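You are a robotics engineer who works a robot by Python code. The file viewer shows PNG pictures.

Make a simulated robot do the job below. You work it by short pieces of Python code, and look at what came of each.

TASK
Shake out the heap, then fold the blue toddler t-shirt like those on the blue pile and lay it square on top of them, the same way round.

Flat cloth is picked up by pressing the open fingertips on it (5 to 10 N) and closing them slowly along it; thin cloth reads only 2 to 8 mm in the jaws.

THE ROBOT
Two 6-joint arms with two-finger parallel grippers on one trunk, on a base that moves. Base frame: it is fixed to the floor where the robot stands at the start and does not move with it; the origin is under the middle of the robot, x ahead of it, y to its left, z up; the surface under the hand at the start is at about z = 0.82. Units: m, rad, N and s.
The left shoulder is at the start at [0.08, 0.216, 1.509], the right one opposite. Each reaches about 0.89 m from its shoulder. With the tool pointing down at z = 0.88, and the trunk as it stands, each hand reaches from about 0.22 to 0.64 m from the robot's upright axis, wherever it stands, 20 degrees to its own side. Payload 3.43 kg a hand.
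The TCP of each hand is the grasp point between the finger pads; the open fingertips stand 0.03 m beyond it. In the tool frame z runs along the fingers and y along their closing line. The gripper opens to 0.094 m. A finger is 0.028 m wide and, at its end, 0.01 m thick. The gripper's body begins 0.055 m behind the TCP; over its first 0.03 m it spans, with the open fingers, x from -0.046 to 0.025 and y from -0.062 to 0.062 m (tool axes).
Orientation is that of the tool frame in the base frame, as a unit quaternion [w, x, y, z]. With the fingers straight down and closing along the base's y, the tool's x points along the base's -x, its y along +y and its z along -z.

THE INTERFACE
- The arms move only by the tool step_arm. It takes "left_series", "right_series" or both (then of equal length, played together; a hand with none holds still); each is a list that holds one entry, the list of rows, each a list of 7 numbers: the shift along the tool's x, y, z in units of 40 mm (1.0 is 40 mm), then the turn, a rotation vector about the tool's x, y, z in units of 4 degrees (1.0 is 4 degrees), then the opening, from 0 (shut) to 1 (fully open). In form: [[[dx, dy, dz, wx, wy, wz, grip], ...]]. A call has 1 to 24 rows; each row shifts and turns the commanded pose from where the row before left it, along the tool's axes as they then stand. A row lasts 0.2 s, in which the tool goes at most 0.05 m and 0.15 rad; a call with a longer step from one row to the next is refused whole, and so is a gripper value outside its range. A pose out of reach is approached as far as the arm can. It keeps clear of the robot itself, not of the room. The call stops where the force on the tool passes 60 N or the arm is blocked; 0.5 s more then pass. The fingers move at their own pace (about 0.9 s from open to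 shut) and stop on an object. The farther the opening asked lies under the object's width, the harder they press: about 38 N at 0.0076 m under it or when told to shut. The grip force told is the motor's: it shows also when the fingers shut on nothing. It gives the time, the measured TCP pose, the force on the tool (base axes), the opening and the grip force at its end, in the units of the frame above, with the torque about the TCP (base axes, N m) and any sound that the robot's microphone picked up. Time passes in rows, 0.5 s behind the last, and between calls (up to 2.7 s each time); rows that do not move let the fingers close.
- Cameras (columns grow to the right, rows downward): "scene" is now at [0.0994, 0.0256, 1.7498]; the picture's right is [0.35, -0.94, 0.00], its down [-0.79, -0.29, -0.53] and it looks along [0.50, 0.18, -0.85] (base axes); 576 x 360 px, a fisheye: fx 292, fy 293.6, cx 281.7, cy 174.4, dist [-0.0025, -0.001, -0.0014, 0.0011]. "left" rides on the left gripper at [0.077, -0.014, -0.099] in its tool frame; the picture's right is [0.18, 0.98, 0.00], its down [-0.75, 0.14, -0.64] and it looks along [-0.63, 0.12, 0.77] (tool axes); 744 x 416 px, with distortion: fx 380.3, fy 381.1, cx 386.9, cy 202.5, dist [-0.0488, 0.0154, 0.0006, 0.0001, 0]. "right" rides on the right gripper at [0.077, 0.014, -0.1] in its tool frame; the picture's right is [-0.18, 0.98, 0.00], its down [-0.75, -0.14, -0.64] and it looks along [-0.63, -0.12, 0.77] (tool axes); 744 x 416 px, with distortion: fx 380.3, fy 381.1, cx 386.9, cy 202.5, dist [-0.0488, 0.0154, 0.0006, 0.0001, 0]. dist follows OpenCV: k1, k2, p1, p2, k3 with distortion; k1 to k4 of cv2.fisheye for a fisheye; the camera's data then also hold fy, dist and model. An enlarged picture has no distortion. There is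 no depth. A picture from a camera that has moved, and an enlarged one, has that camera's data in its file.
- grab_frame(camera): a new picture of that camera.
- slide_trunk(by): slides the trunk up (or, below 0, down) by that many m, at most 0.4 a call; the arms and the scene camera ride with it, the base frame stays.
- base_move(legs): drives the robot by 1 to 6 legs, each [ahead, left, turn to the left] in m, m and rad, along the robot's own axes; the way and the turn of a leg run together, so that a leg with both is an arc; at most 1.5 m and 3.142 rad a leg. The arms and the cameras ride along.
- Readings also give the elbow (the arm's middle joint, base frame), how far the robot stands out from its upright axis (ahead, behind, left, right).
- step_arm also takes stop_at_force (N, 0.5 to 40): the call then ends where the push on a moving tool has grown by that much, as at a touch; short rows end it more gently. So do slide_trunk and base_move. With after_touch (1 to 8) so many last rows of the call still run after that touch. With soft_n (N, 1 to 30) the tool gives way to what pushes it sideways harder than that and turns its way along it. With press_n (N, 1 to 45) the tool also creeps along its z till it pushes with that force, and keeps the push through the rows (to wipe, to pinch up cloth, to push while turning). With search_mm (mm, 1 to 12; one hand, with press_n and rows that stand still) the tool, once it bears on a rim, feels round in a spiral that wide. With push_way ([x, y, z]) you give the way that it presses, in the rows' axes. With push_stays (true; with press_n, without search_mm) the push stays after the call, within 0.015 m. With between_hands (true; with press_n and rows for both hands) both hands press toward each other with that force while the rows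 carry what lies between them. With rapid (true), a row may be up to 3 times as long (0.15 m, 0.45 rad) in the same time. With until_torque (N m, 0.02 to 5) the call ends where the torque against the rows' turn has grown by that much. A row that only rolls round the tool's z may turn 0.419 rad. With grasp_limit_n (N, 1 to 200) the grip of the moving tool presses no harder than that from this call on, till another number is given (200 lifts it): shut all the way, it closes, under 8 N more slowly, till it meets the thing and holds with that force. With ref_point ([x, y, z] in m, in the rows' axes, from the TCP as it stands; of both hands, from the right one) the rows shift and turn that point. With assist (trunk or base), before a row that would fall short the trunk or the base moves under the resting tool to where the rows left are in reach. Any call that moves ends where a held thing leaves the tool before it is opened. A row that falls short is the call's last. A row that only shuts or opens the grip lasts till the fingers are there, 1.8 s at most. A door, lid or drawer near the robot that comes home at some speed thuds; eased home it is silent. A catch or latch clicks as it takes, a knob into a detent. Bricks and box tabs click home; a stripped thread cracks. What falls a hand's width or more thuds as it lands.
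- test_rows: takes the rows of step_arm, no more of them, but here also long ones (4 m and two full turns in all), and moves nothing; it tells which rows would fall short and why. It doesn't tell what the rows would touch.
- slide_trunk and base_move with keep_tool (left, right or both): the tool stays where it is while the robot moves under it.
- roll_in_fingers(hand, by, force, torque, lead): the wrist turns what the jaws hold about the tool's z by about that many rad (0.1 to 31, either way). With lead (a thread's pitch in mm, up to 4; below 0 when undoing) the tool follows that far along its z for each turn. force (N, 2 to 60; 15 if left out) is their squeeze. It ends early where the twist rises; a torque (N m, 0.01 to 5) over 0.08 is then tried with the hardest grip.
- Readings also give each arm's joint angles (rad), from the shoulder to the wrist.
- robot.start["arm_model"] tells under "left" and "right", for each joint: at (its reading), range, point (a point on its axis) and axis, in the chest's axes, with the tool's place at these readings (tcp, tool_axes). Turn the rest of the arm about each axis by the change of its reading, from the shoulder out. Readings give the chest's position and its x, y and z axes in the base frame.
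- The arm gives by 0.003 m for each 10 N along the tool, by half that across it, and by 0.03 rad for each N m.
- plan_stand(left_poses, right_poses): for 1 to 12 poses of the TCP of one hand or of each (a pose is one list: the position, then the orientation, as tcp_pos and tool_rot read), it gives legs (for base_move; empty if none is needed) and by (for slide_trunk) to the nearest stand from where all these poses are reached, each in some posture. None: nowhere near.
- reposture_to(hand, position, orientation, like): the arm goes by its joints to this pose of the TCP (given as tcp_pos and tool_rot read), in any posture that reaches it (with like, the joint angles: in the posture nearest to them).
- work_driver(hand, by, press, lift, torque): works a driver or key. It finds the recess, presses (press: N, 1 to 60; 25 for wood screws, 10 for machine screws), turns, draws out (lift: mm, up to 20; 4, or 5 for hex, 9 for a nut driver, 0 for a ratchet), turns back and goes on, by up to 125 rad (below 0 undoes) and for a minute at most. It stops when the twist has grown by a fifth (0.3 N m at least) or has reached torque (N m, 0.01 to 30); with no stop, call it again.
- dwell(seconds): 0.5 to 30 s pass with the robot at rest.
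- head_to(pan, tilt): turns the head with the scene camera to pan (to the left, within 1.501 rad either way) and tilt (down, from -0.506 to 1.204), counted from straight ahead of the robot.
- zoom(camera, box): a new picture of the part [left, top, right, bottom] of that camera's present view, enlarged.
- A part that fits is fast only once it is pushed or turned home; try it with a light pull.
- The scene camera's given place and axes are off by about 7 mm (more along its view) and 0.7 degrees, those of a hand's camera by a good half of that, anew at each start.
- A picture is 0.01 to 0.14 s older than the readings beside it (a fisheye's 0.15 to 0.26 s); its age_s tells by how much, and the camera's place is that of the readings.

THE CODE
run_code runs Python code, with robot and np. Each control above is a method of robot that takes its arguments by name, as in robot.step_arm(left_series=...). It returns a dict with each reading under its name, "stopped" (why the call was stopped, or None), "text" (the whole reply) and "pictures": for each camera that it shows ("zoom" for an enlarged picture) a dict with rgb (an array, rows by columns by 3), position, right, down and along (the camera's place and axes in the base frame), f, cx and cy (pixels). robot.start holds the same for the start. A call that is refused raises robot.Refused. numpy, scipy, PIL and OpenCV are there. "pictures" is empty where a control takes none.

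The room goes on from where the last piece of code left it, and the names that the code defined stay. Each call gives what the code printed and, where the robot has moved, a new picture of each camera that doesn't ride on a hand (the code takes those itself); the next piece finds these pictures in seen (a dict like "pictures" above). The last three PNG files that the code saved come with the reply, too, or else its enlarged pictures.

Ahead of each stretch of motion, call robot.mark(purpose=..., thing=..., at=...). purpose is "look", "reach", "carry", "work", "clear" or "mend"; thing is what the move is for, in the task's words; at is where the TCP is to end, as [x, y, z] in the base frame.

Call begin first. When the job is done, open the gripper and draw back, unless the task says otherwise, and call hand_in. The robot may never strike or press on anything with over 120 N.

Request:
begin()

```text
The code runs in /workdir/runs/start0.
time: 0.0
left_tcp_pos: [0.4428, 0.4061, 1.0517]
left_tool_rot: [0.0, 0.0, 1.0, 0.001]
left_wrist_force: [0.0, 0.0, 0.0]
left_moment: [0.0, 0.0, 0.0]
left_finger_gap: 0.0941
left_grasp_force: 0.0
left_joint angles: [0.483, 0.19, 0.0, 1.806, -0.002, -1.997, -0.483]
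left_elbow: [0.173, 0.264, 1.16]
right_tcp_pos: [0.4921, -0.0195, 1.0512]
right_tool_rot: [0.0, 0.0, 1.0, 0.0]
right_wrist_force: [0.0, 0.0, 0.0]
right_moment: [0.0, 0.0, 0.0]
right_finger_gap: 0.0941
right_grasp_force: 0.1
right_joint angles: [-0.443, 0.314, 0.0, 1.63, 0.0, -1.944, 0.443]
right_elbow: [0.213, -0.152, 1.175]
trunk travel left (down, up): [-0.84, 0.0]
robot x, y, heading: [0.0028, 0.0, 0.002]
stands out: [0.54, 0.33, 0.47, 0.31]
chest position: [0.0003, 0.0001, 1.5084]
chest axes: [[1.0, 0.0, -0.0002], [0.0, 1.0, -0.0001], [0.0002, 0.0001, 1.0]]
head pan, tilt: [0.353, 1.007]
at 0 s; pictures: scene
```

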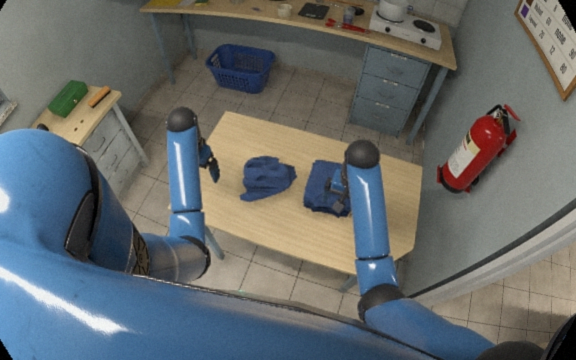

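```python
from PIL import Image
import cv2, json
print(robot.start.keys())
print({k:v for k,v in robot.start.items() if k not in('pictures','text')})
s=robot.start['pictures']['scene']
print({k:v for k,v in s.items() if k!='rgb'})
def save(p,name,sc=1):
    im=Image.fromarray(np.asarray(p['rgb']).astype(np.uint8))
    if sc!=1: im=im.resize((int(im.width*sc),int(im.height*sc)),Image.LANCZOS)
    im.save(name)
z=robot.zoom(camera='scene',box=[190,100,430,280])
print(z['text'])
Z0=z['pictures']['zoom']; save(Z0,'z0.png')
print({k:v for k,v in Z0.items() if k!='rgb'})
L0=robot.grab_frame(camera='left')['pictures']['left']; save(L0,'l0.png')
R0=robot.grab_frame(camera='right')['pictures']['right']; save(R0,'r0.png')
print({k:v for k,v in R0.items() if k!='rgb'})
```

```text
dict_keys(['stopped', 'text', 'time', 'left_tcp_pos', 'left_tool_rot', 'left_wrist_force', 'left_moment', 'left_finger_gap', 'left_grasp_force', 'left_joint angles', 'left_elbow', 'right_tcp_pos', 'right_tool_rot', 'right_wrist_force', 'right_moment', 'right_finger_gap', 'right_grasp_force', 'right_joint angles', 'right_elbow', 'trunk travel left (down, up)', 'robot x, y, heading', 'stands out', 'chest position', 'chest axes', 'head pan, tilt', 'pictures', 'arm_model'])
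{'stopped': None, 'time': 0.0, 'left_tcp_pos': [0.4428, 0.4061, 1.0517], 'left_tool_rot': [0.0, 0.0, 1.0, 0.001], 'left_wrist_force': [0.0, 0.0, 0.0], 'left_moment': [0.0, 0.0, 0.0], 'left_finger_gap': 0.0941, 'left_grasp_force': 0.0, 'left_joint angles': [0.483, 0.19, 0.0, 1.806, -0.002, -1.997, -0.483], 'left_elbow': [0.173, 0.264, 1.16], 'right_tcp_pos': [0.4921, -0.0195, 1.0512], 'right_tool_rot': [0.0, 0.0, 1.0, 0.0], 'right_wrist_force': [0.0, 0.0, 0.0], 'right_moment': [0.0, 0.0, 0.0], 'right_finger_gap': 0.0941, 'right_grasp_force': 0.1, 'right_joint angles': [-0.443, 0.314, 0.0, 1.63, 0.0, -1.944, 0.443], 'right_elbow': [0.213, -0.152, 1.175], 'trunk travel left (down, up)': [-0.84, 0.0], 'robot x, y, heading': [0.0028, 0.0, 0.002], 'stands out': [0.54, 0.33, 0.47, 0.31], 'chest position': [0.0003, 0.0001, 1.5084], 'chest axes': [[1.0, 0.0, -0.0002], [0.0, 1.0, -0.0001], [0.0002, 0.0001, 1.0]], 'head pan, tilt': [0.353, 1.007], 'arm_model': {'left': {'at': [0.48311, 0.19042, 0.0, 1.80572, -0.00105, -1.99578, -0.48311], 'range': [[-1.8675, 1.8675], [-1.15192, 2.16421], [0.0, 0.0], [0.03491, 2.56563], [-2.86234, 2.86234], [-2.00713, 2.00713], [-3.00197, 3.00197]], 'point': [[0.0797, 0.2155, 0.1021], [0.0797, 0.2155, 0.0002], [0.0979, 0.2251, -0.1065], [0.1727, 0.2643, -0.3486], [0.2682, 0.3144, -0.3404], [0.4424, 0.4057, -0.2513], [0.4423, 0.4058, -0.3213]], 'axis': [[-0.0002, -0.0001, 1.0], [0.4645, -0.8856, 0.0], [0.0, 0.0, 0.0], [0.4645, -0.8856, 0.0], [-0.8066, -0.4231, -0.4127], [0.4649, -0.8853, -0.001], [0.0001, -0.001, 1.0]], 'slides': [False, False, False, False, False, False, False], 'tcp': [0.4423, 0.406, -0.4563], 'tool_axes': [[-1.0, -0.0005, 0.0001], [-0.0005, 1.0, 0.001], [-0.0001, 0.001, -1.0]]}, 'right': {'at': [-0.44401, 0.31364, 0.0, 1.63014, 0.00017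, -1.94412, 0.44366], 'range': [[-1.8675, 1.8675], [-1.15192, 2.16421], [0.0, 0.0], [0.03491, 2.56563], [-2.86234, 2.86234], [-2.00713, 2.00713], [-3.00197, 3.00197]], 'point': [[0.0797, -0.2158, 0.1021], [0.0797, -0.2157, 0.0002], [0.11, -0.2013, -0.1032], [0.2125, -0.1526, -0.3331], [0.3102, -0.1061, -0.3305], [0.4917, -0.0197, -0.2518], [0.4917, -0.0197, -0.3218]], 'axis': [[0.0002, 0.0001, -1.0], [0.4296, -0.903, 0.0], [0.0, 0.0, 0.0], [0.4296, -0.903, 0.0], [0.8408, 0.4, 0.3646], [0.4297, -0.903, -0.0002], [-0.0001, 0.0001, -1.0]], 'slides': [False, False, False, False, False, False, False], 'tcp': [0.4917, -0.0197, -0.4568], 'tool_axes': [[-1.0, -0.0004, 0.0001], [-0.0004, 1.0, 0.0001], [-0.0001, 0.0001, -1.0]]}}}
{'position': array([0.0994, 0.0256, 1.7498]), 'right': array([ 0.3456, -0.9384,  0.    ]), 'down': array([-0.7935, -0.2922, -0.5338]), 'along': array([ 0.5009,  0.1845, -0.8456]), 'f': 292.0, 'cx': 281.7, 'cy': 174.4, 'fy': 293.6, 'dist': array([-0.0025, -0.001 , -0.0014,  0.0011]), 'model': 'fisheye', 'age_s': 0.192}
2.13 times; it has an f, cx and cy of its own
{'position': array([0.0994, 0.0256, 1.7498]), 'right': array([ 0.3456, -0.9384,  0.    ]), 'down': array([-0.7935, -0.2922, -0.5338]), 'along': array([ 0.5009,  0.1845, -0.8456]), 'f': 621.6, 'cx': 211.4, 'cy': 247.4, 'age_s': 0.192}
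{'position': array([ 0.4135, -0.0055,  1.1497]), 'right': array([ 0.1845,  0.9828, -0.0011]), 'down': array([ 0.7538, -0.1408,  0.6418]), 'along': array([ 0.6306, -0.1192, -0.7668]), 'f': 380.3, 'cx': 386.9, 'cy': 202.5, 'fy': 381.1, 'dist': array([-0.0488,  0.0154,  0.0006,  0.0001,  0.    ]), 'model': 'radial', 'age_s': 0.016}
at 0 s; pictures: z0.png, l0.png, r0.png
```

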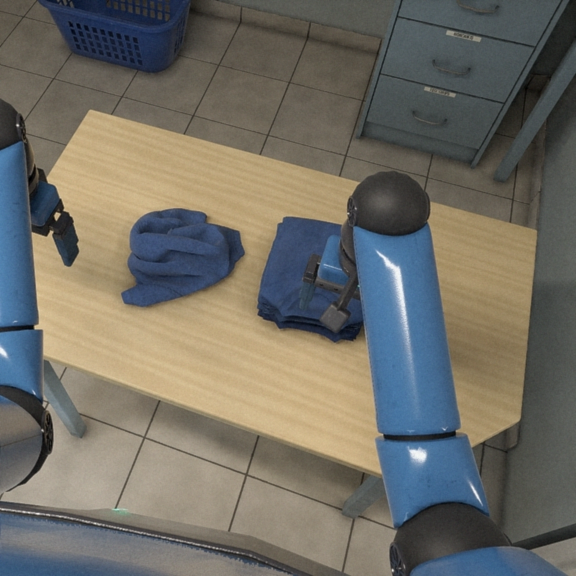

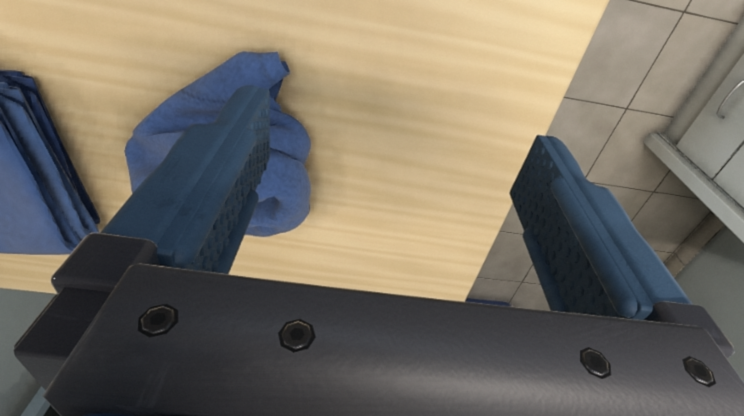

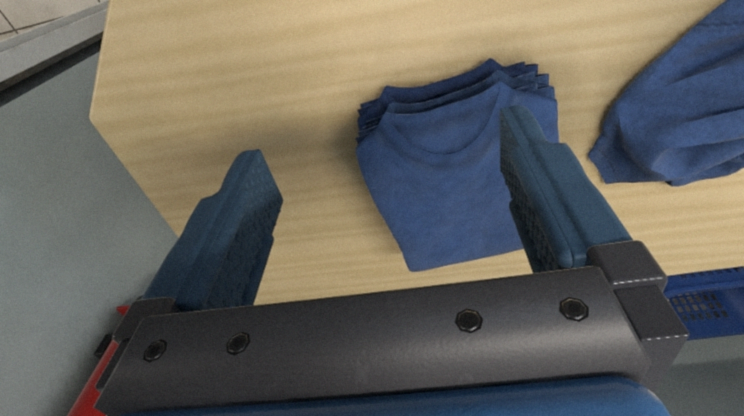

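```python
from scipy.spatial.transform import Rotation as Rot
def proj(c,P):
    P=np.asarray(P,float); d=P-np.asarray(c['position'])
    R=np.array([c['right'],c['down'],c['along']],float)
    q=d@R.T
    fx=c['f']; fy=c.get('fy',fx); m=c.get('model')
    x=q[...,0]/q[...,2]; y=q[...,1]/q[...,2]
    if m=='fisheye':
        r=np.hypot(q[...,0],q[...,1]); th=np.arctan2(r,q[...,2]); k=c['dist']
        td=th*(1+k[0]*th**2+k[1]*th**4+k[2]*th**6+k[3]*th**8)
        x=q[...,0]/np.maximum(r,1e-9)*td; y=q[...,1]/np.maximum(r,1e-9)*td
    elif m=='radial':
        k=c['dist']; r2=x*x+y*y; s=1+k[0]*r2+k[1]*r2**2+k[4]*r2**3
        x,y=x*s+2*k[2]*x*y+k[3]*(r2+2*x*x), y*s+k[2]*(r2+2*y*y)+2*k[3]*x*y
    u=fx*x+c['cx']; v=fy*y+c['cy']
    if m!='fisheye':
        u=np.where(q[...,2]>0.01,u,-1e4)
    return np.stack([u,v],-1)
def ray(c,uv):
    fx=c['f']; fy=c.get('fy',fx); m=c.get('model')
    K=np.array([[fx,0,c['cx']],[0,fy,c['cy']],[0,0,1.]])
    p=np.array(uv,float).reshape(1,1,2)
    if m=='fisheye': n=cv2.fisheye.undistortPoints(p,K,np.array(c['dist'],float)).ravel()
    elif m=='radial': n=cv2.undistortPoints(p,K,np.array(c['dist'],float)).ravel()
    else: n=np.array([(uv[0]-c['cx'])/fx,(uv[1]-c['cy'])/fy])
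    d=n[0]*np.array(c['right'])+n[1]*np.array(c['down'])+np.array(c['along'])
    return d/np.linalg.norm(d)
def bp(c,uv,z=0.82):
    d=ray(c,uv); o=np.array(c['position']); return o+d*(z-o[2])/d[2]
def tri(obs):
    A=np.zeros((3,3)); b=np.zeros(3)
    for c,uv in obs:
        d=ray(c,uv); M=np.eye(3)-np.outer(d,d); A+=M; b+=M@np.array(c['position'])
    P=np.linalg.solve(A,b)
    return P,[np.round(proj(c,P)-uv,1) for c,uv in obs]
def ortho(c,xr=(0.25,0.95),yr=(-0.45,0.65),z=0.82,res=0.001,name=None,grid=0.05,gain=1.0,marks=None):
    xs=np.arange(xr[1],xr[0],-res); ys=np.arange(yr[1],yr[0],-res)
    X,Y=np.meshgrid(xs,ys,indexing='ij')
    uv=proj(c,np.stack([X,Y,np.full_like(X,z)],-1)).astype(np.float32)
    im=cv2.remap(np.asarray(c['rgb']).astype(np.uint8),uv[...,0],uv[...,1],cv2.INTER_CUBIC)
    im=np.clip(im.astype(float)*gain,0,255).astype(np.uint8)
    raw=im.copy()
    if grid:
        ov=im.copy()
        for x in np.arange(np.ceil(xr[0]/grid)*grid,xr[1],grid):
            r=int(round((xr[1]-x)/res)); cv2.line(ov,(0,r),(im.shape[1],r),(255,255,255),1)
        for y in np.arange(np.ceil(yr[0]/grid)*grid,yr[1],grid):
            q=int(round((yr[1]-y)/res)); cv2.line(ov,(q,0),(q,im.shape[0]),(255,255,255),1)
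        im=cv2.addWeighted(ov,0.2,im,0.8,0)
        for x in np.arange(np.ceil(xr[0]/grid)*grid,xr[1],grid):
            r=int(round((xr[1]-x)/res)); cv2.putText(im,'%.2f'%x,(2,r+4),0,0.4,(255,0,0),1)
        for y in np.arange(np.ceil(yr[0]/grid)*grid,yr[1],grid):
            q=int(round((yr[1]-y)/res)); cv2.putText(im,'%.2f'%y,(q-14,12),0,0.36,(255,0,0),1)
    if marks is not None:
        for m in marks:
            cv2.circle(im,(int(round((yr[1]-m[1])/res)),int(round((xr[1]-m[0])/res))),3,(255,0,0),-1)
    if name: Image.fromarray(im).save(name)
    return raw
def zoom(cam,box,name=None,gain=1.0,sc=1):
    p=robot.zoom(camera=cam,box=[int(b) for b in box])['pictures']['zoom']
    if name:
        im=Image.fromarray(np.clip(np.asarray(p['rgb']).astype(float)*gain,0,255).astype(np.uint8))
        if sc!=1: im=im.resize((int(im.width*sc),int(im.height*sc)),Image.LANCZOS)
        im.save(name)
    return p
ortho(Z0,name='o0.png')
Zp=zoom('scene',[290,145,370,225],'zp.png',1.5,1.5)
Zr=zoom('right',[330,40,580,290],'zr.png',1.4,1.3)
print(Zp['rgb'].shape,Zr['rgb'].shape)
```

```text
(576, 576, 3) (417, 744, 3)
at 0 s; pictures: o0.png, zp.png, zr.png
```

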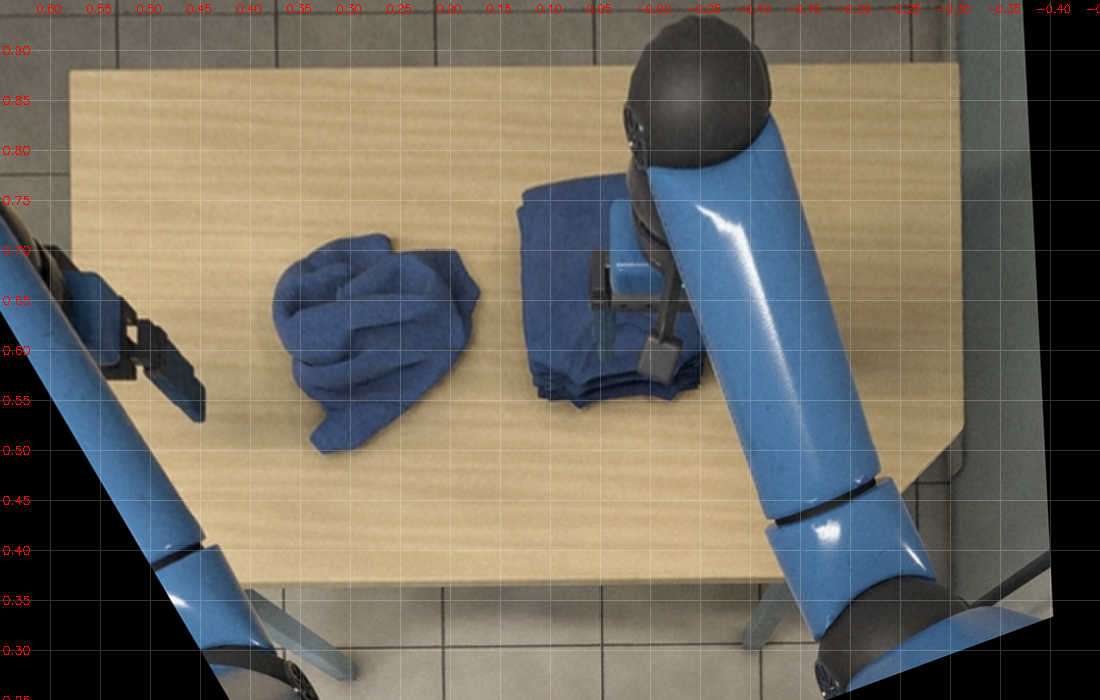

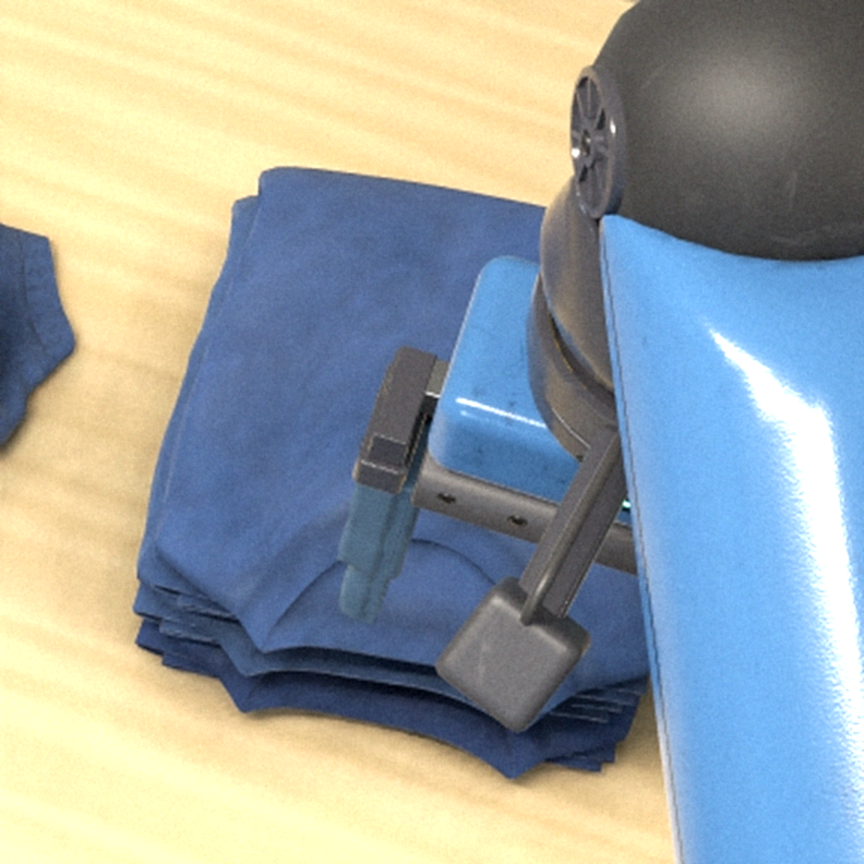

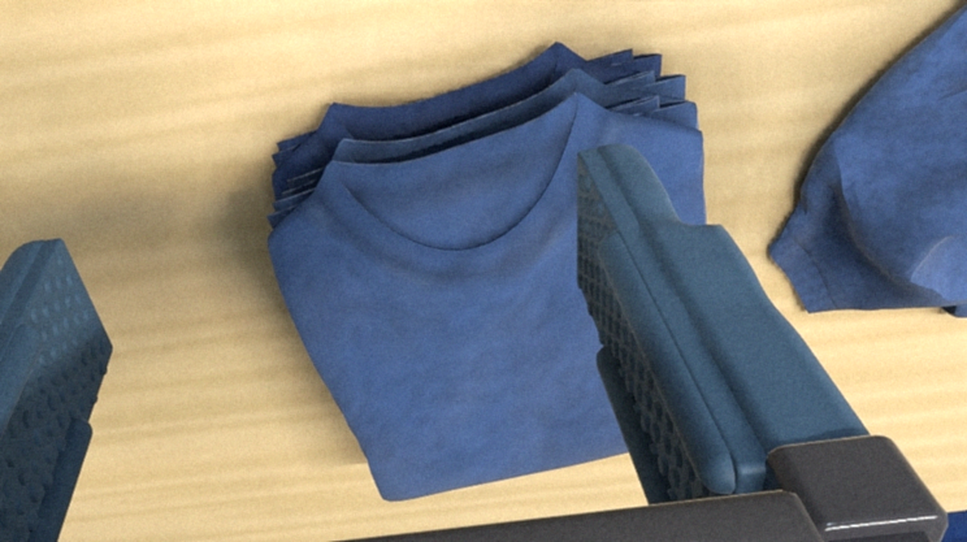

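```python
Zh=zoom('scene',[235,145,303,213],'zh.png',1.6,1.6)
Zl=zoom('left',[110,35,330,250],'zl.png',1.3,1.5)
Zr2=zoom('right',[570,0,744,200],'zr2.png',1.4,1.5)
```

```text
at 0 s; pictures: zh.png, zl.png, zr2.png
```

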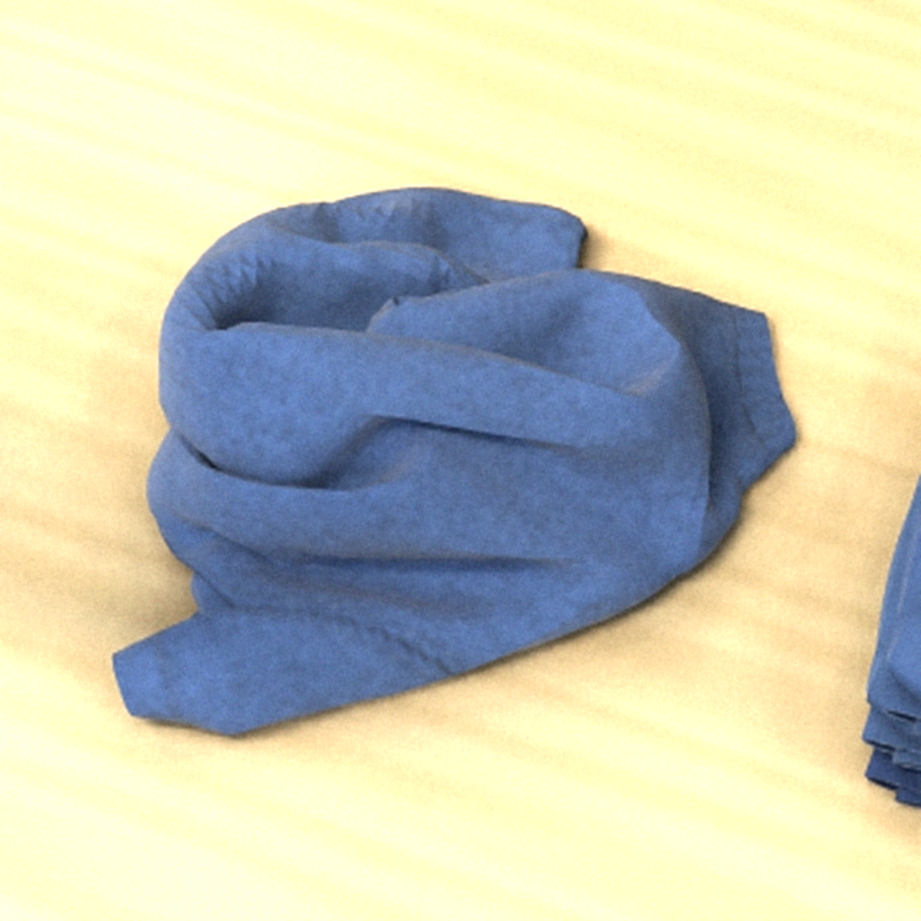

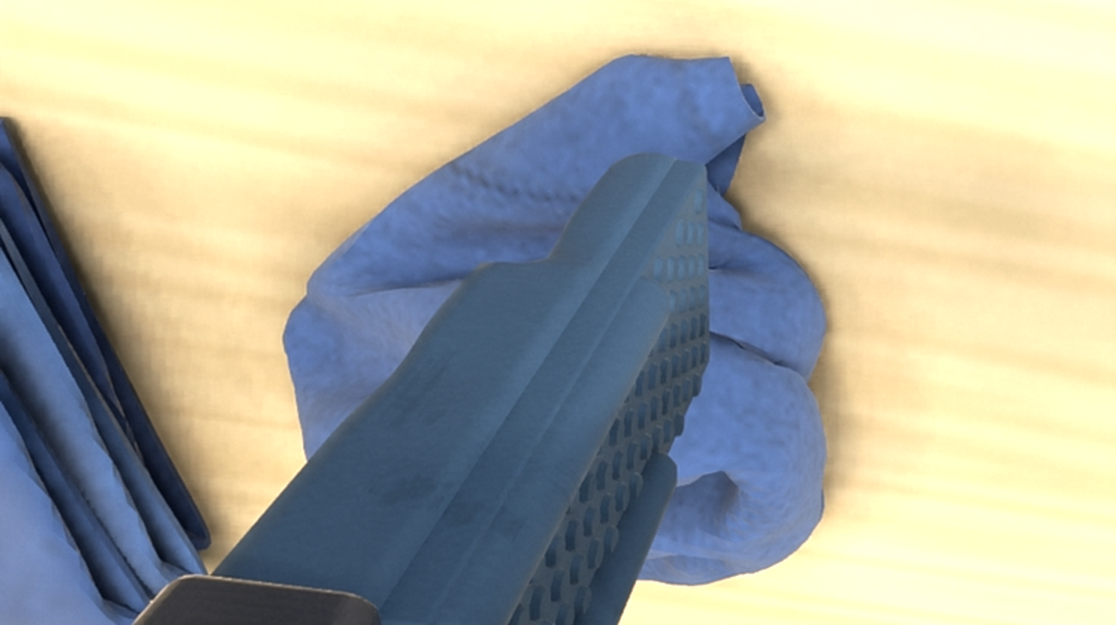

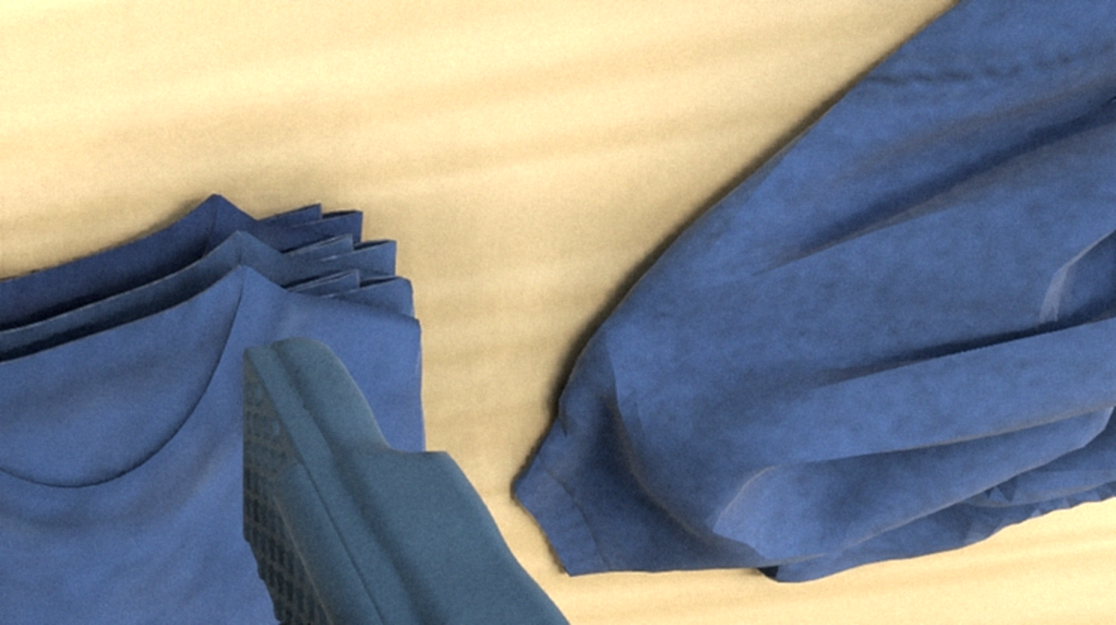

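```python
def enh(p,name,sc=1.5,lo=None,hi=None):
    a=np.asarray(p['rgb']).astype(float)
    m=a[...,2]>a[...,0]+10
    g=cv2.GaussianBlur(a,(0,0),0.8).mean(-1)
    l,h=np.percentile(g[m],[1,99.5]) if lo is None else (lo,hi)
    o=np.clip((g-l)/(h-l),0,1)*235
    o=np.stack([o,o,o],-1); o[~m]=a[~m]*0.7
    im=Image.fromarray(o.astype(np.uint8)); im=im.resize((int(im.width*sc),int(im.height*sc)),Image.LANCZOS); im.save(name)
a=zoom('right',[578,125,688,190]); enh(a,'a.png')
b=zoom('right',[370,60,530,180]); enh(b,'b.png')
enh(Zh,'c.png',1.7)
```

```text
at 0 s; pictures: a.png, b.png, c.png
```

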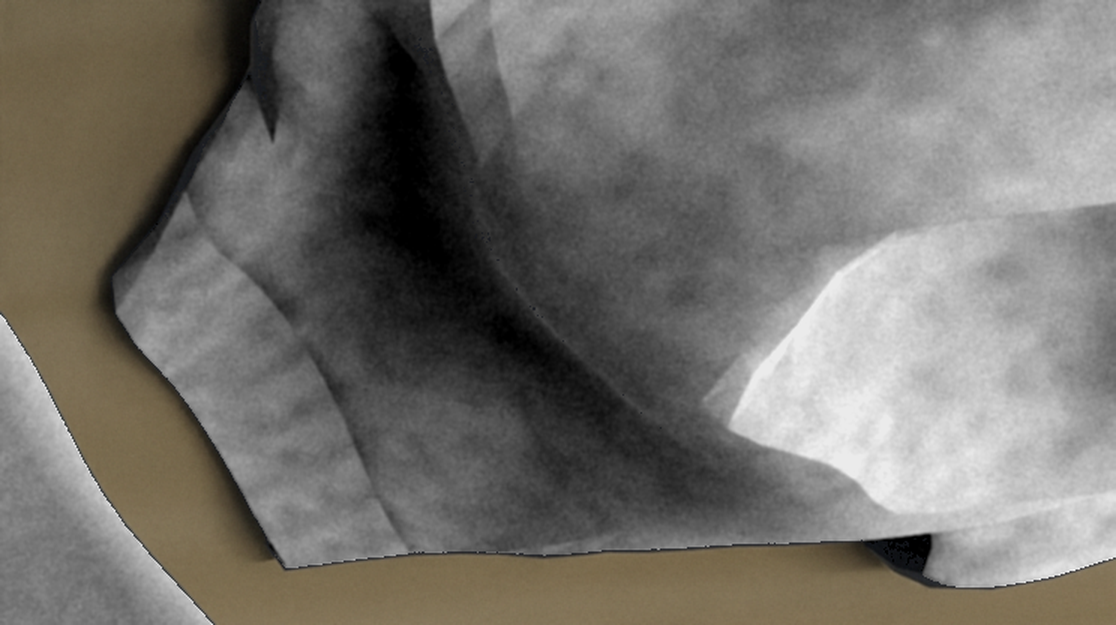

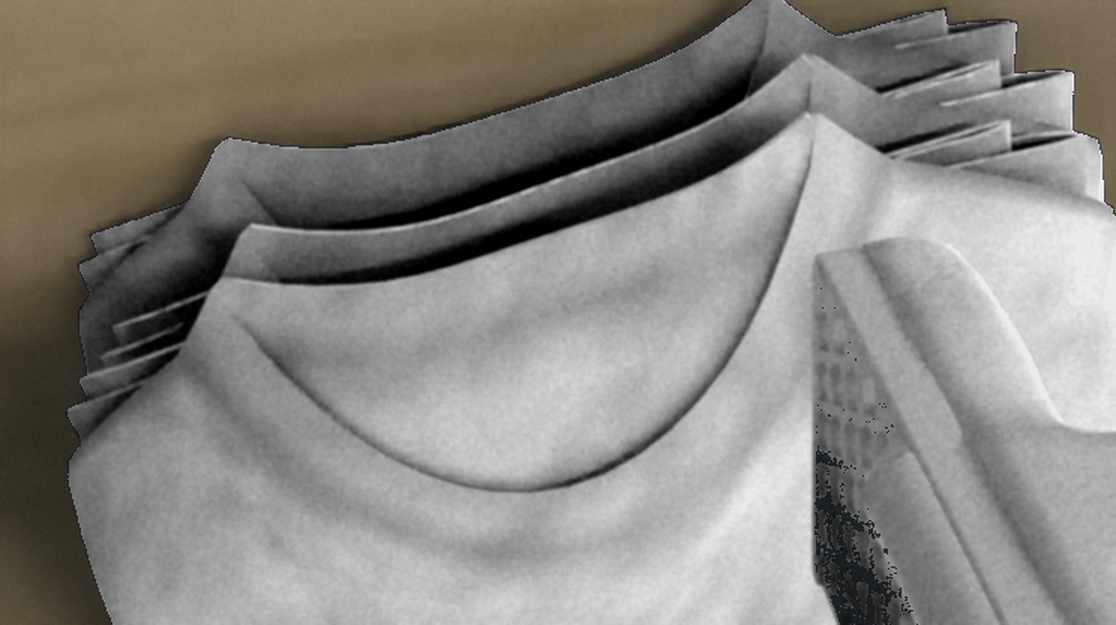

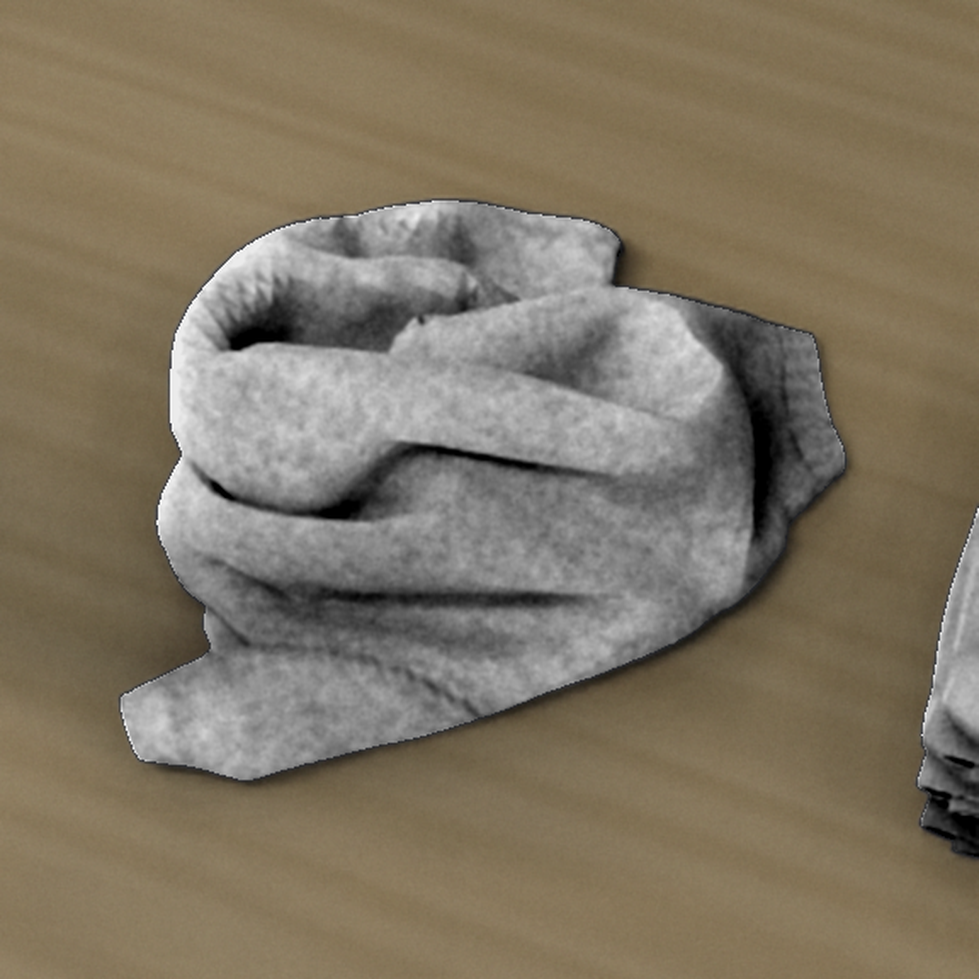

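```python
np.set_printoptions(precision=4,suppress=True)
A=np.array
for n,u,v in [('tipA',(131,713),(728,57)),('tipB',(113,655),(765,120)),('corner',(238,736),(625,55)),('seam0',(455,675),(445,165)),('notch',(225,328),(722,472))]:
    print(n,tri([(Zh,A(u)/1.6),(Zl,A(v)/1.5)]))
for n,u,v in [('hemA',(766,315),(568,575)),('hemB',(796,437),(513,490)),('far',(586,232),(778,582)),('seam0',(455,675),(862,80))]:
    print(n,tri([(Zh,A(u)/1.6),(Zr2,A(v)/1.5)]))
for n,u,v in [('neckL top',(262,651),(577,93)),('neckL bottom',(243,712),(558,42)),('neckR bottom',(512,778),(333,103)),('shoulderL',(155,545),(702,130)),('neckL mid',(255,677),(577,69))]:
    print(n,tri([(Zp,A(u)/1.5),(Zr,A(v)/1.3)]))
print('table corner',tri([(Z0,(537,231)),(R0,(184,232))]), tri([(Z0,(521,420)),(R0,(90,119))]))
for z in (0.845,0.855):
  print(z,'farL',bp(Zp,A((265,169))/1.5,z),'farR',bp(Zr,A((385,500))/1.3,z),'shR',bp(Zr,A((268,240))/1.3,z),'shL',bp(Zr,A((702,130))/1.3,z),'neckR',bp(Zr,A((332,161))/1.3,z),'neckL',bp(Zr,A((577,93))/1.3,z))
AM=robot.start['arm_model']
def fk(h,q):
    m=AM[h]; R=np.eye(3); t=np.zeros(3); pts=[]
    for i in range(7):
        ax=A(m['axis'][i],float); p=A(m['point'][i]); pts.append(R@p+t)
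        if np.linalg.norm(ax)<0.5: continue
        Ri=Rot.from_rotvec(ax/np.linalg.norm(ax)*(q[i]-m['at'][i])).as_matrix()
        t=R@(p-Ri@p)+t; R=R@Ri
    return R@A(m['tcp'])+t, R@A(m['tool_axes']).T, pts
from scipy.optimize import least_squares
def ik(h,p,R,chest,q0=None):
    m=AM[h]; idx=[0,1,3,4,5,6]; q0=A(m['at'] if q0 is None else q0,float)
    lo=A(m['range'])[idx,0]; hi=A(m['range'])[idx,1]
    def f(x):
        q=np.zeros(7); q[idx]=x; P,RR,_=fk(h,q)
        return np.r_[P+chest-p,0.2*Rot.from_matrix(R.T@RR).as_rotvec()]
    r=least_squares(f,np.clip(q0[idx],lo+1e-3,hi-1e-3),bounds=(lo,hi))
    q=np.zeros(7); q[idx]=r.x
    return q,np.linalg.norm(r.fun)
RD=np.diag([-1.,1,-1])
def ori(yaw=0,pitch=0,roll=0):
    # yaw about z (deg), pitch: fingers swing toward +x (deg), roll: fingers swing toward +y; yaw is applied first (about the fingers)
    return (Rot.from_euler('x',roll,degrees=True)*Rot.from_euler('y',-pitch,degrees=True)*Rot.from_euler('z',yaw,degrees=True)).as_matrix()@RD
for tz in (1.509,1.40,1.30):
    for pit in (0,25,60,90):
        for z in (0.85,1.05,1.25,1.4):
            ok=[x for x in np.arange(0.2,0.95,0.025) if ik('left',A([x,0.16,z]),ori(0,pit),A([0,0,tz]))[1]<1e-3]
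            print(tz,pit,z,(round(ok[0],3),round(ok[-1],3)) if ok else None,end=' | ')
        print()
```

```text
tipA (array([0.4862, 0.3219, 0.836 ]), [array([-2.8,  6. ]), array([-1.3,  7.4])])
tipB (array([0.5008, 0.3336, 0.8398]), [array([-2.2,  5.4]), array([-0.9,  6.4])])
corner (array([0.4934, 0.2909, 0.8292]), [array([-2.4,  5.5]), array([-0.9,  6.7])])
seam0 (array([0.5341, 0.2364, 0.834 ]), [array([-0.8,  2.9]), array([0. , 3.2])])
notch (array([0.5946, 0.3321, 0.8877]), [array([0.1, 1.8]), array([0.4, 1.6])])
hemA (array([0.7154, 0.196 , 0.8008]), [array([ 3.8, -3.9]), array([ 2.3, -4.8])])
hemB (array([0.6778, 0.173 , 0.7933]), [array([ 2.8, -3.6]), array([ 1.4, -4.3])])
far (array([0.7138, 0.2587, 0.8211]), [array([ 4.4, -5.2]), array([ 2.9, -6.4])])
seam0 (array([0.5497, 0.2436, 0.8031]), [array([-0.3,  1.2]), array([0.3, 1.4])])
neckL top (array([0.5679, 0.0706, 0.8129]), [array([-0.1,  1. ]), array([0.3, 0.9])])
neckL bottom (array([0.56  , 0.0711, 0.776 ]), [array([0.5, 3.4]), array([1.7, 2.5])])
neckR bottom (array([ 0.5228, -0.0227,  0.879 ]), [array([10.8, -1.5]), array([ 9.1, -7. ])])
shoulderL (array([0.5822, 0.1155, 0.8363]), [array([-0.2,  0.6]), array([0.1, 0.6])])
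neckL mid (array([0.5558, 0.0698, 0.8165]), [array([-0. ,  1.1]), array([0.5, 0.9])])
table corner (array([ 0.6828, -0.2452,  0.9422]), [array([-19.4,  48.2]), array([ 8.4, 79.3])]) (array([ 0.5211, -0.3123,  0.8293]), [array([ 0.7, -1.4]), array([-0.4, -2.4])])
0.845 farL [0.7402 0.1243 0.845 ] farR [ 0.778  -0.0447  0.845 ] shR [ 0.5952 -0.0696  0.845 ] shL [0.5772 0.1121 0.845 ] neckR [ 0.5633 -0.035   0.845 ] neckL [0.5526 0.0632 0.845 ]
0.855 farL [0.7331 0.1232 0.855 ] farR [ 0.7661 -0.0434  0.855 ] shR [ 0.5892 -0.0675  0.855 ] shL [0.5718 0.1082 0.855 ] neckR [ 0.5584 -0.0341  0.855 ] neckL [0.5481 0.0609 0.855 ]
1.509 0 0.85 (np.float64(0.2), np.float64(0.575)) | 1.509 0 1.05 (np.float64(0.2), np.float64(0.7)) | 1.509 0 1.25 (np.float64(0.725), np.float64(0.75)) | 1.509 0 1.4 (np.float64(0.75), np.float64(0.75)) | 
1.509 25 0.85 (np.float64(0.2), np.float64(0.65)) | 1.509 25 1.05 (np.float64(0.2), np.float64(0.775)) | 1.509 25 1.25 (np.float64(0.625), np.float64(0.825)) | 1.509 25 1.4 (np.float64(0.75), np.float64(0.825)) | 
1.509 60 0.85 (np.float64(0.2), np.float64(0.65)) | 1.509 60 1.05 (np.float64(0.275), np.float64(0.825)) | 1.509 60 1.25 (np.float64(0.475), np.float64(0.9)) | 1.509 60 1.4 (np.float64(0.525), np.float64(0.925)) | 
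1.509 90 0.85 (np.float64(0.225), np.float64(0.45)) | 1.509 90 1.05 (np.float64(0.2), np.float64(0.775)) | 1.509 90 1.25 (np.float64(0.325), np.float64(0.9)) | 1.509 90 1.4 (np.float64(0.525), np.float64(0.925)) | 
1.4 0 0.85 (np.float64(0.2), np.float64(0.65)) | 1.4 0 1.05 (np.float64(0.65), np.float64(0.725)) | 1.4 0 1.25 (np.float64(0.75), np.float64(0.75)) | 1.4 0 1.4 None | 
1.4 25 0.85 (np.float64(0.2), np.float64(0.725)) | 1.4 25 1.05 (np.float64(0.375), np.float64(0.825)) | 1.4 25 1.25 (np.float64(0.725), np.float64(0.825)) | 1.4 25 1.4 (np.float64(0.775), np.float64(0.8)) | 
1.4 60 0.85 (np.float64(0.2), np.float64(0.75)) | 1.4 60 1.05 (np.float64(0.35), np.float64(0.875)) | 1.4 60 1.25 (np.float64(0.525), np.float64(0.925)) | 1.4 60 1.4 (np.float64(0.625), np.float64(0.925)) | 
1.4 90 0.85 (np.float64(0.2), np.float64(0.675)) | 1.4 90 1.05 (np.float64(0.275), np.float64(0.85)) | 1.4 90 1.25 (np.float64(0.5), np.float64(0.925)) | 1.4 90 1.4 (np.float64(0.55), np.float64(0.925)) | 
1.3 0 0.85 (np.float64(0.2), np.float64(0.7)) | 1.3 0 1.05 (np.float64(0.725), np.float64(0.75)) | 1.3 0 1.25 None | 1.3 0 1.4 None | 
1.3 25 0.85 (np.float64(0.2), np.float64(0.775)) | 1.3 25 1.05 (np.float64(0.625), np.float64(0.825)) | 1.3 25 1.25 (np.float64(0.75), np.float64(0.825)) | 1.3 25 1.4 (np.float64(0.775), np.float64(0.775)) | 
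1.3 60 0.85 (np.float64(0.275), np.float64(0.825)) | 1.3 60 1.05 (np.float64(0.475), np.float64(0.9)) | 1.3 60 1.25 (np.float64(0.575), np.float64(0.925)) | 1.3 60 1.4 (np.float64(0.675), np.float64(0.9)) | 
1.3 90 0.85 (np.float64(0.2), np.float64(0.775)) | 1.3 90 1.05 (np.float64(0.375), np.float64(0.9)) | 1.3 90 1.25 (np.float64(0.55), np.float64(0.925)) | 1.3 90 1.4 (np.float64(0.55), np.float64(0.925)) |
at 0 s; pictures: none, as the robot has not moved
```

```python
print('legs',bp(Z0,(78,437),0),bp(Z0,(85,428),0),bp(Z0,(350,517),0),bp(Z0,(342,510),0))
S0=robot.start['pictures']['scene']
print('cabinet',bp(S0,(122,93),0.8),bp(S0,(148,162),0.0),bp(S0,(60,160),0.8))
ST=dict(robot.start)
def upd(r):
    for k,v in r.items():
        if k!='pictures': ST[k]=v
    return r
def q2R(q): return Rot.from_quat([q[1],q[2],q[3],q[0]]).as_matrix()
def R2q(R):
    q=Rot.from_matrix(R).as_quat(); return [float(q[3]),float(q[0]),float(q[1]),float(q[2])]
def pose(h): return A(ST[h+'_tcp_pos'],float),q2R(ST[h+'_tool_rot'])
GR={'left':1.0,'right':1.0}
def show():
    for h in('left','right'):
        p,R=pose(h); print(h,p,'z',R[:,2].round(2),'y',R[:,1].round(2),'F',ST[h+'_wrist_force'],'gap',ST[h+'_finger_gap'],'gf',ST[h+'_grasp_force'])
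    print('t',ST['time'],'stopped',ST['stopped'],'base',ST['robot x, y, heading'],'chest',ST['chest position'])
from scipy.interpolate import PchipInterpolator
from scipy.spatial.transform import Slerp
def sample(h,wps,start=None):
    # wps: list of (n_rows, pos, R, grip); None keeps the last. Smooth (pchip) through the positions.
    p,R=pose(h) if start is None else start; g=GR[h]
    T=[0];P=[p];Rs=[R];G=[g]
    for n,pp,RR,gg in wps:
        T.append(T[-1]+n); P.append(P[-1] if pp is None else A(pp,float)); Rs.append(Rs[-1] if RR is None else RR); G.append(G[-1] if gg is None else gg)
    t=np.arange(1,T[-1]+1)
    PP=PchipInterpolator(T,A(P))(t) if len(T)>2 else A(P[0])+np.outer(t/T[-1],P[1]-P[0])
    RR=Slerp(T,Rot.from_matrix(A(Rs)))(t).as_matrix()
    return [(PP[i],RR[i],float(np.interp(t[i],T,G))) for i in range(len(t))]
def torows(h,seq,start=None):
    p,R=pose(h) if start is None else start; rows=[]
    for pp,RR,g in seq:
        rows.append([float(v) for v in np.r_[R.T@(pp-p)/0.04,np.degrees(Rot.from_matrix(R.T@RR).as_rotvec())/4,np.clip(g,0,1)]]); p,R=pp,RR
    return rows
def check(h,seq,chest=None):
    chest=A(ST['chest position']) if chest is None else A(chest); q=A(ST[h+'_joint angles']); bad=[]
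    Rc=A(ST['chest axes']).T
    for i,(p,R,g) in enumerate(seq):
        q,e=ik(h,Rc.T@(p-chest),Rc.T@R,np.zeros(3),q)
        if e>1e-3: bad.append((i,round(e,3)))
    rows=A(torows(h,seq))
    print(h,'n',len(seq),'max step',np.linalg.norm(rows[:,:3],axis=1).max().round(2)*0.04,'max turn',np.radians(np.linalg.norm(rows[:,3:6],axis=1).max()*4).round(3),'bad',bad,'q',q.round(2))
def test(L=None,R=None):
    kw={}
    if L: kw['left_series']=[torows('left',L)[:24]]
    if R: kw['right_series']=[torows('right',R)[:24]]
    print(robot.test_rows(**kw)['text'])
def go(L=None,R=None,verbose=True,**kw):
    n=max(len(L or []),len(R or []))
    if L: L=L+[L[-1]]*(n-len(L))
    if R: R=R+[R[-1]]*(n-len(R))
    k=int(np.ceil(n/24)); m=int(np.ceil(n/k))
    for i in range(0,n,m):
        a=dict(kw)
        if L: a['left_series']=[torows('left',L[i:i+m])]
        if R: a['right_series']=[torows('right',R[i:i+m])]
        r=upd(robot.step_arm(**a))
        if L: GR['left']=L[i:i+m][-1][2]
        if R: GR['right']=R[i:i+m][-1][2]
        if r['stopped']: break
    if verbose: show()
    return r
def grab(c): return robot.grab_frame(camera=c)['pictures'][c]
def zoom_at(cam,pts,name=None,gain=1.0,sc=1,pad=4):
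    c=grab(cam); uv=proj(c,A(pts,float)); lo=uv.min(0)-pad; hi=uv.max(0)+pad
    H,W=c['rgb'].shape[:2]
    return zoom(cam,[max(lo[0],0),max(lo[1],0),min(hi[0],W),min(hi[1],H)],name,gain,sc)
def boxpts(xr,yr,zr=(0.82,)): return [[x,y,z] for x in xr for y in yr for z in zr]
```

```text
legs [0.4199 0.5405 0.    ] [0.4493 0.5334 0.    ] [ 0.4792 -0.2205  0.    ] [ 0.4887 -0.1967  0.    ]
cabinet [0.8537 1.2453 0.8   ] [0.8802 1.4336 0.    ] [0.357  1.3072 0.8   ]
at 0 s; pictures: none, as the robot has not moved
```

```python
robot.mark(purpose='reach',thing='heap (blue toddler t-shirt)',at=[0.51,0.63,1.05])
r=upd(robot.base_move(legs=[[0.07,0.22,0.0]])); print(r['text'])
r=upd(robot.head_to(pan=0.0,tilt=1.05)); show()
Z1=zoom_at('scene',boxpts((0.36,0.89),(-0.12,0.6)),'z1.png')
R1=grab('right'); save(R1,'r1.png',1.4)
L1=grab('left'); save(L1,'l1.png')
```

```text
time: 2.4
left_tcp_pos: [0.5161, 0.6301, 1.0503]
left_tool_rot: [-0.001, 0.003, 1.0, -0.001]
left_wrist_force: [-0.2, 0.3, 0.6]
left_moment: [-0.07, -0.07, 0.17]
left_finger_gap: 0.0941
left_grasp_force: 0.1
left_joint angles: [0.483, 0.19, 0.0, 1.805, -0.002, -1.995, -0.483]
left_elbow: [0.245, 0.488, 1.16]
right_tcp_pos: [0.5634, 0.2042, 1.0509]
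right_tool_rot: [-0.001, 0.003, 1.0, -0.001]
right_wrist_force: [-0.7, -0.2, 1.3]
right_moment: [0.13, -0.11, 0.13]
right_finger_gap: 0.0941
right_grasp_force: 0.0
right_joint angles: [-0.443, 0.314, 0.0, 1.63, 0.0, -1.944, 0.443]
right_elbow: [0.282, 0.071, 1.175]
trunk travel left (down, up): [-0.84, 0.0]
robot x, y, heading: [0.0707, 0.2213, -0.002]
stands out: [0.54, 0.39, 0.47, 0.37]
chest position: [0.072, 0.2273, 1.5084]
chest axes: [[1.0, -0.0051, -0.0011], [0.0051, 1.0, -0.0023], [0.0011, 0.0023, 1.0]]
head pan, tilt: [0.353, 1.007]
left [0.5153 0.6274 1.0517] z [ 0.  0. -1.] y [0.01 1.   0.  ] F [-0.5, -1.2, 0.9] gap 0.0941 gf 0.1
right [0.5626 0.2016 1.0509] z [ 0.  0. -1.] y [0.01 1.   0.  ] F [-0.5, 0.3, -0.8] gap 0.0941 gf 0.1
t 3.6 stopped None base [0.0705, 0.2208, -0.002] chest [0.0707, 0.224, 1.5084]
at 4 s; pictures: scene, z1.png, r1.png, l1.png
```

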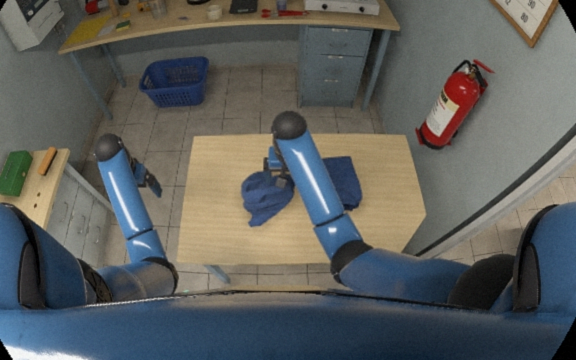

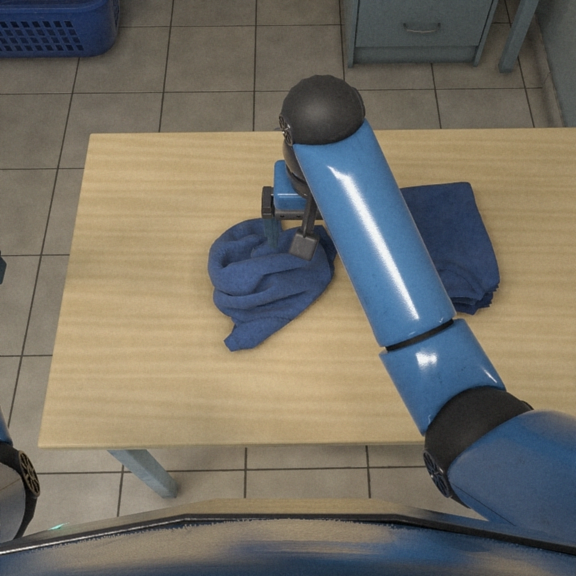

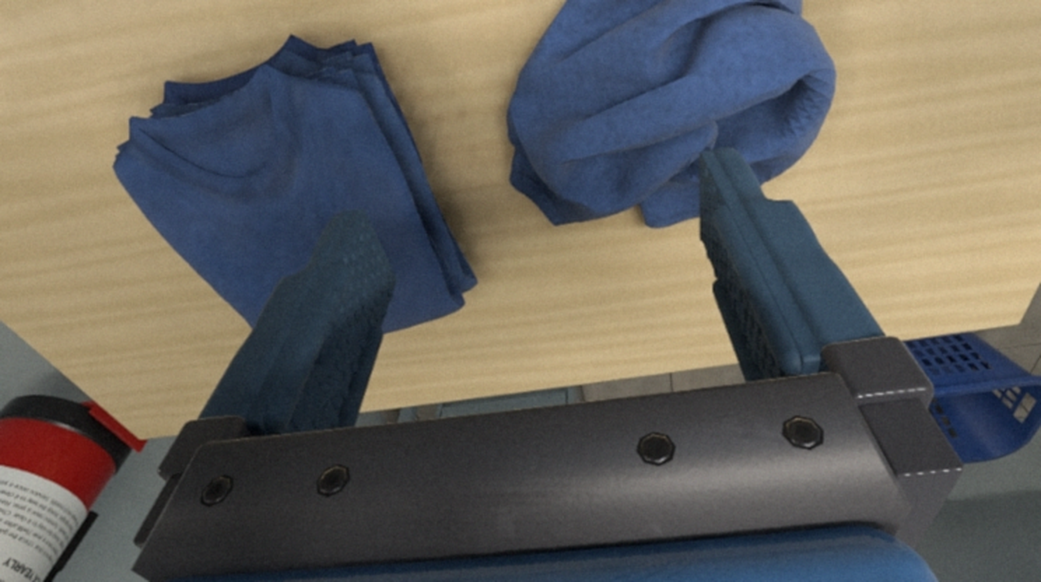

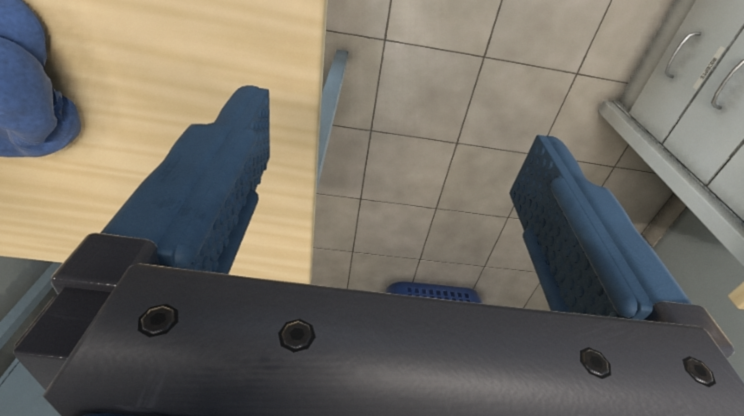

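```python
Zr3=zoom('right',[60,15,360,250],'zr3.png',1.5,1.6)
Zr4=zoom('right',[350,0,610,180],'zr4.png',1.4,1.6)
Zs2=zoom('scene',[300,145,375,220],'zs2.png',1.5,1.5)
```

```text
at 4 s; pictures: zr3.png, zr4.png, zs2.png
```

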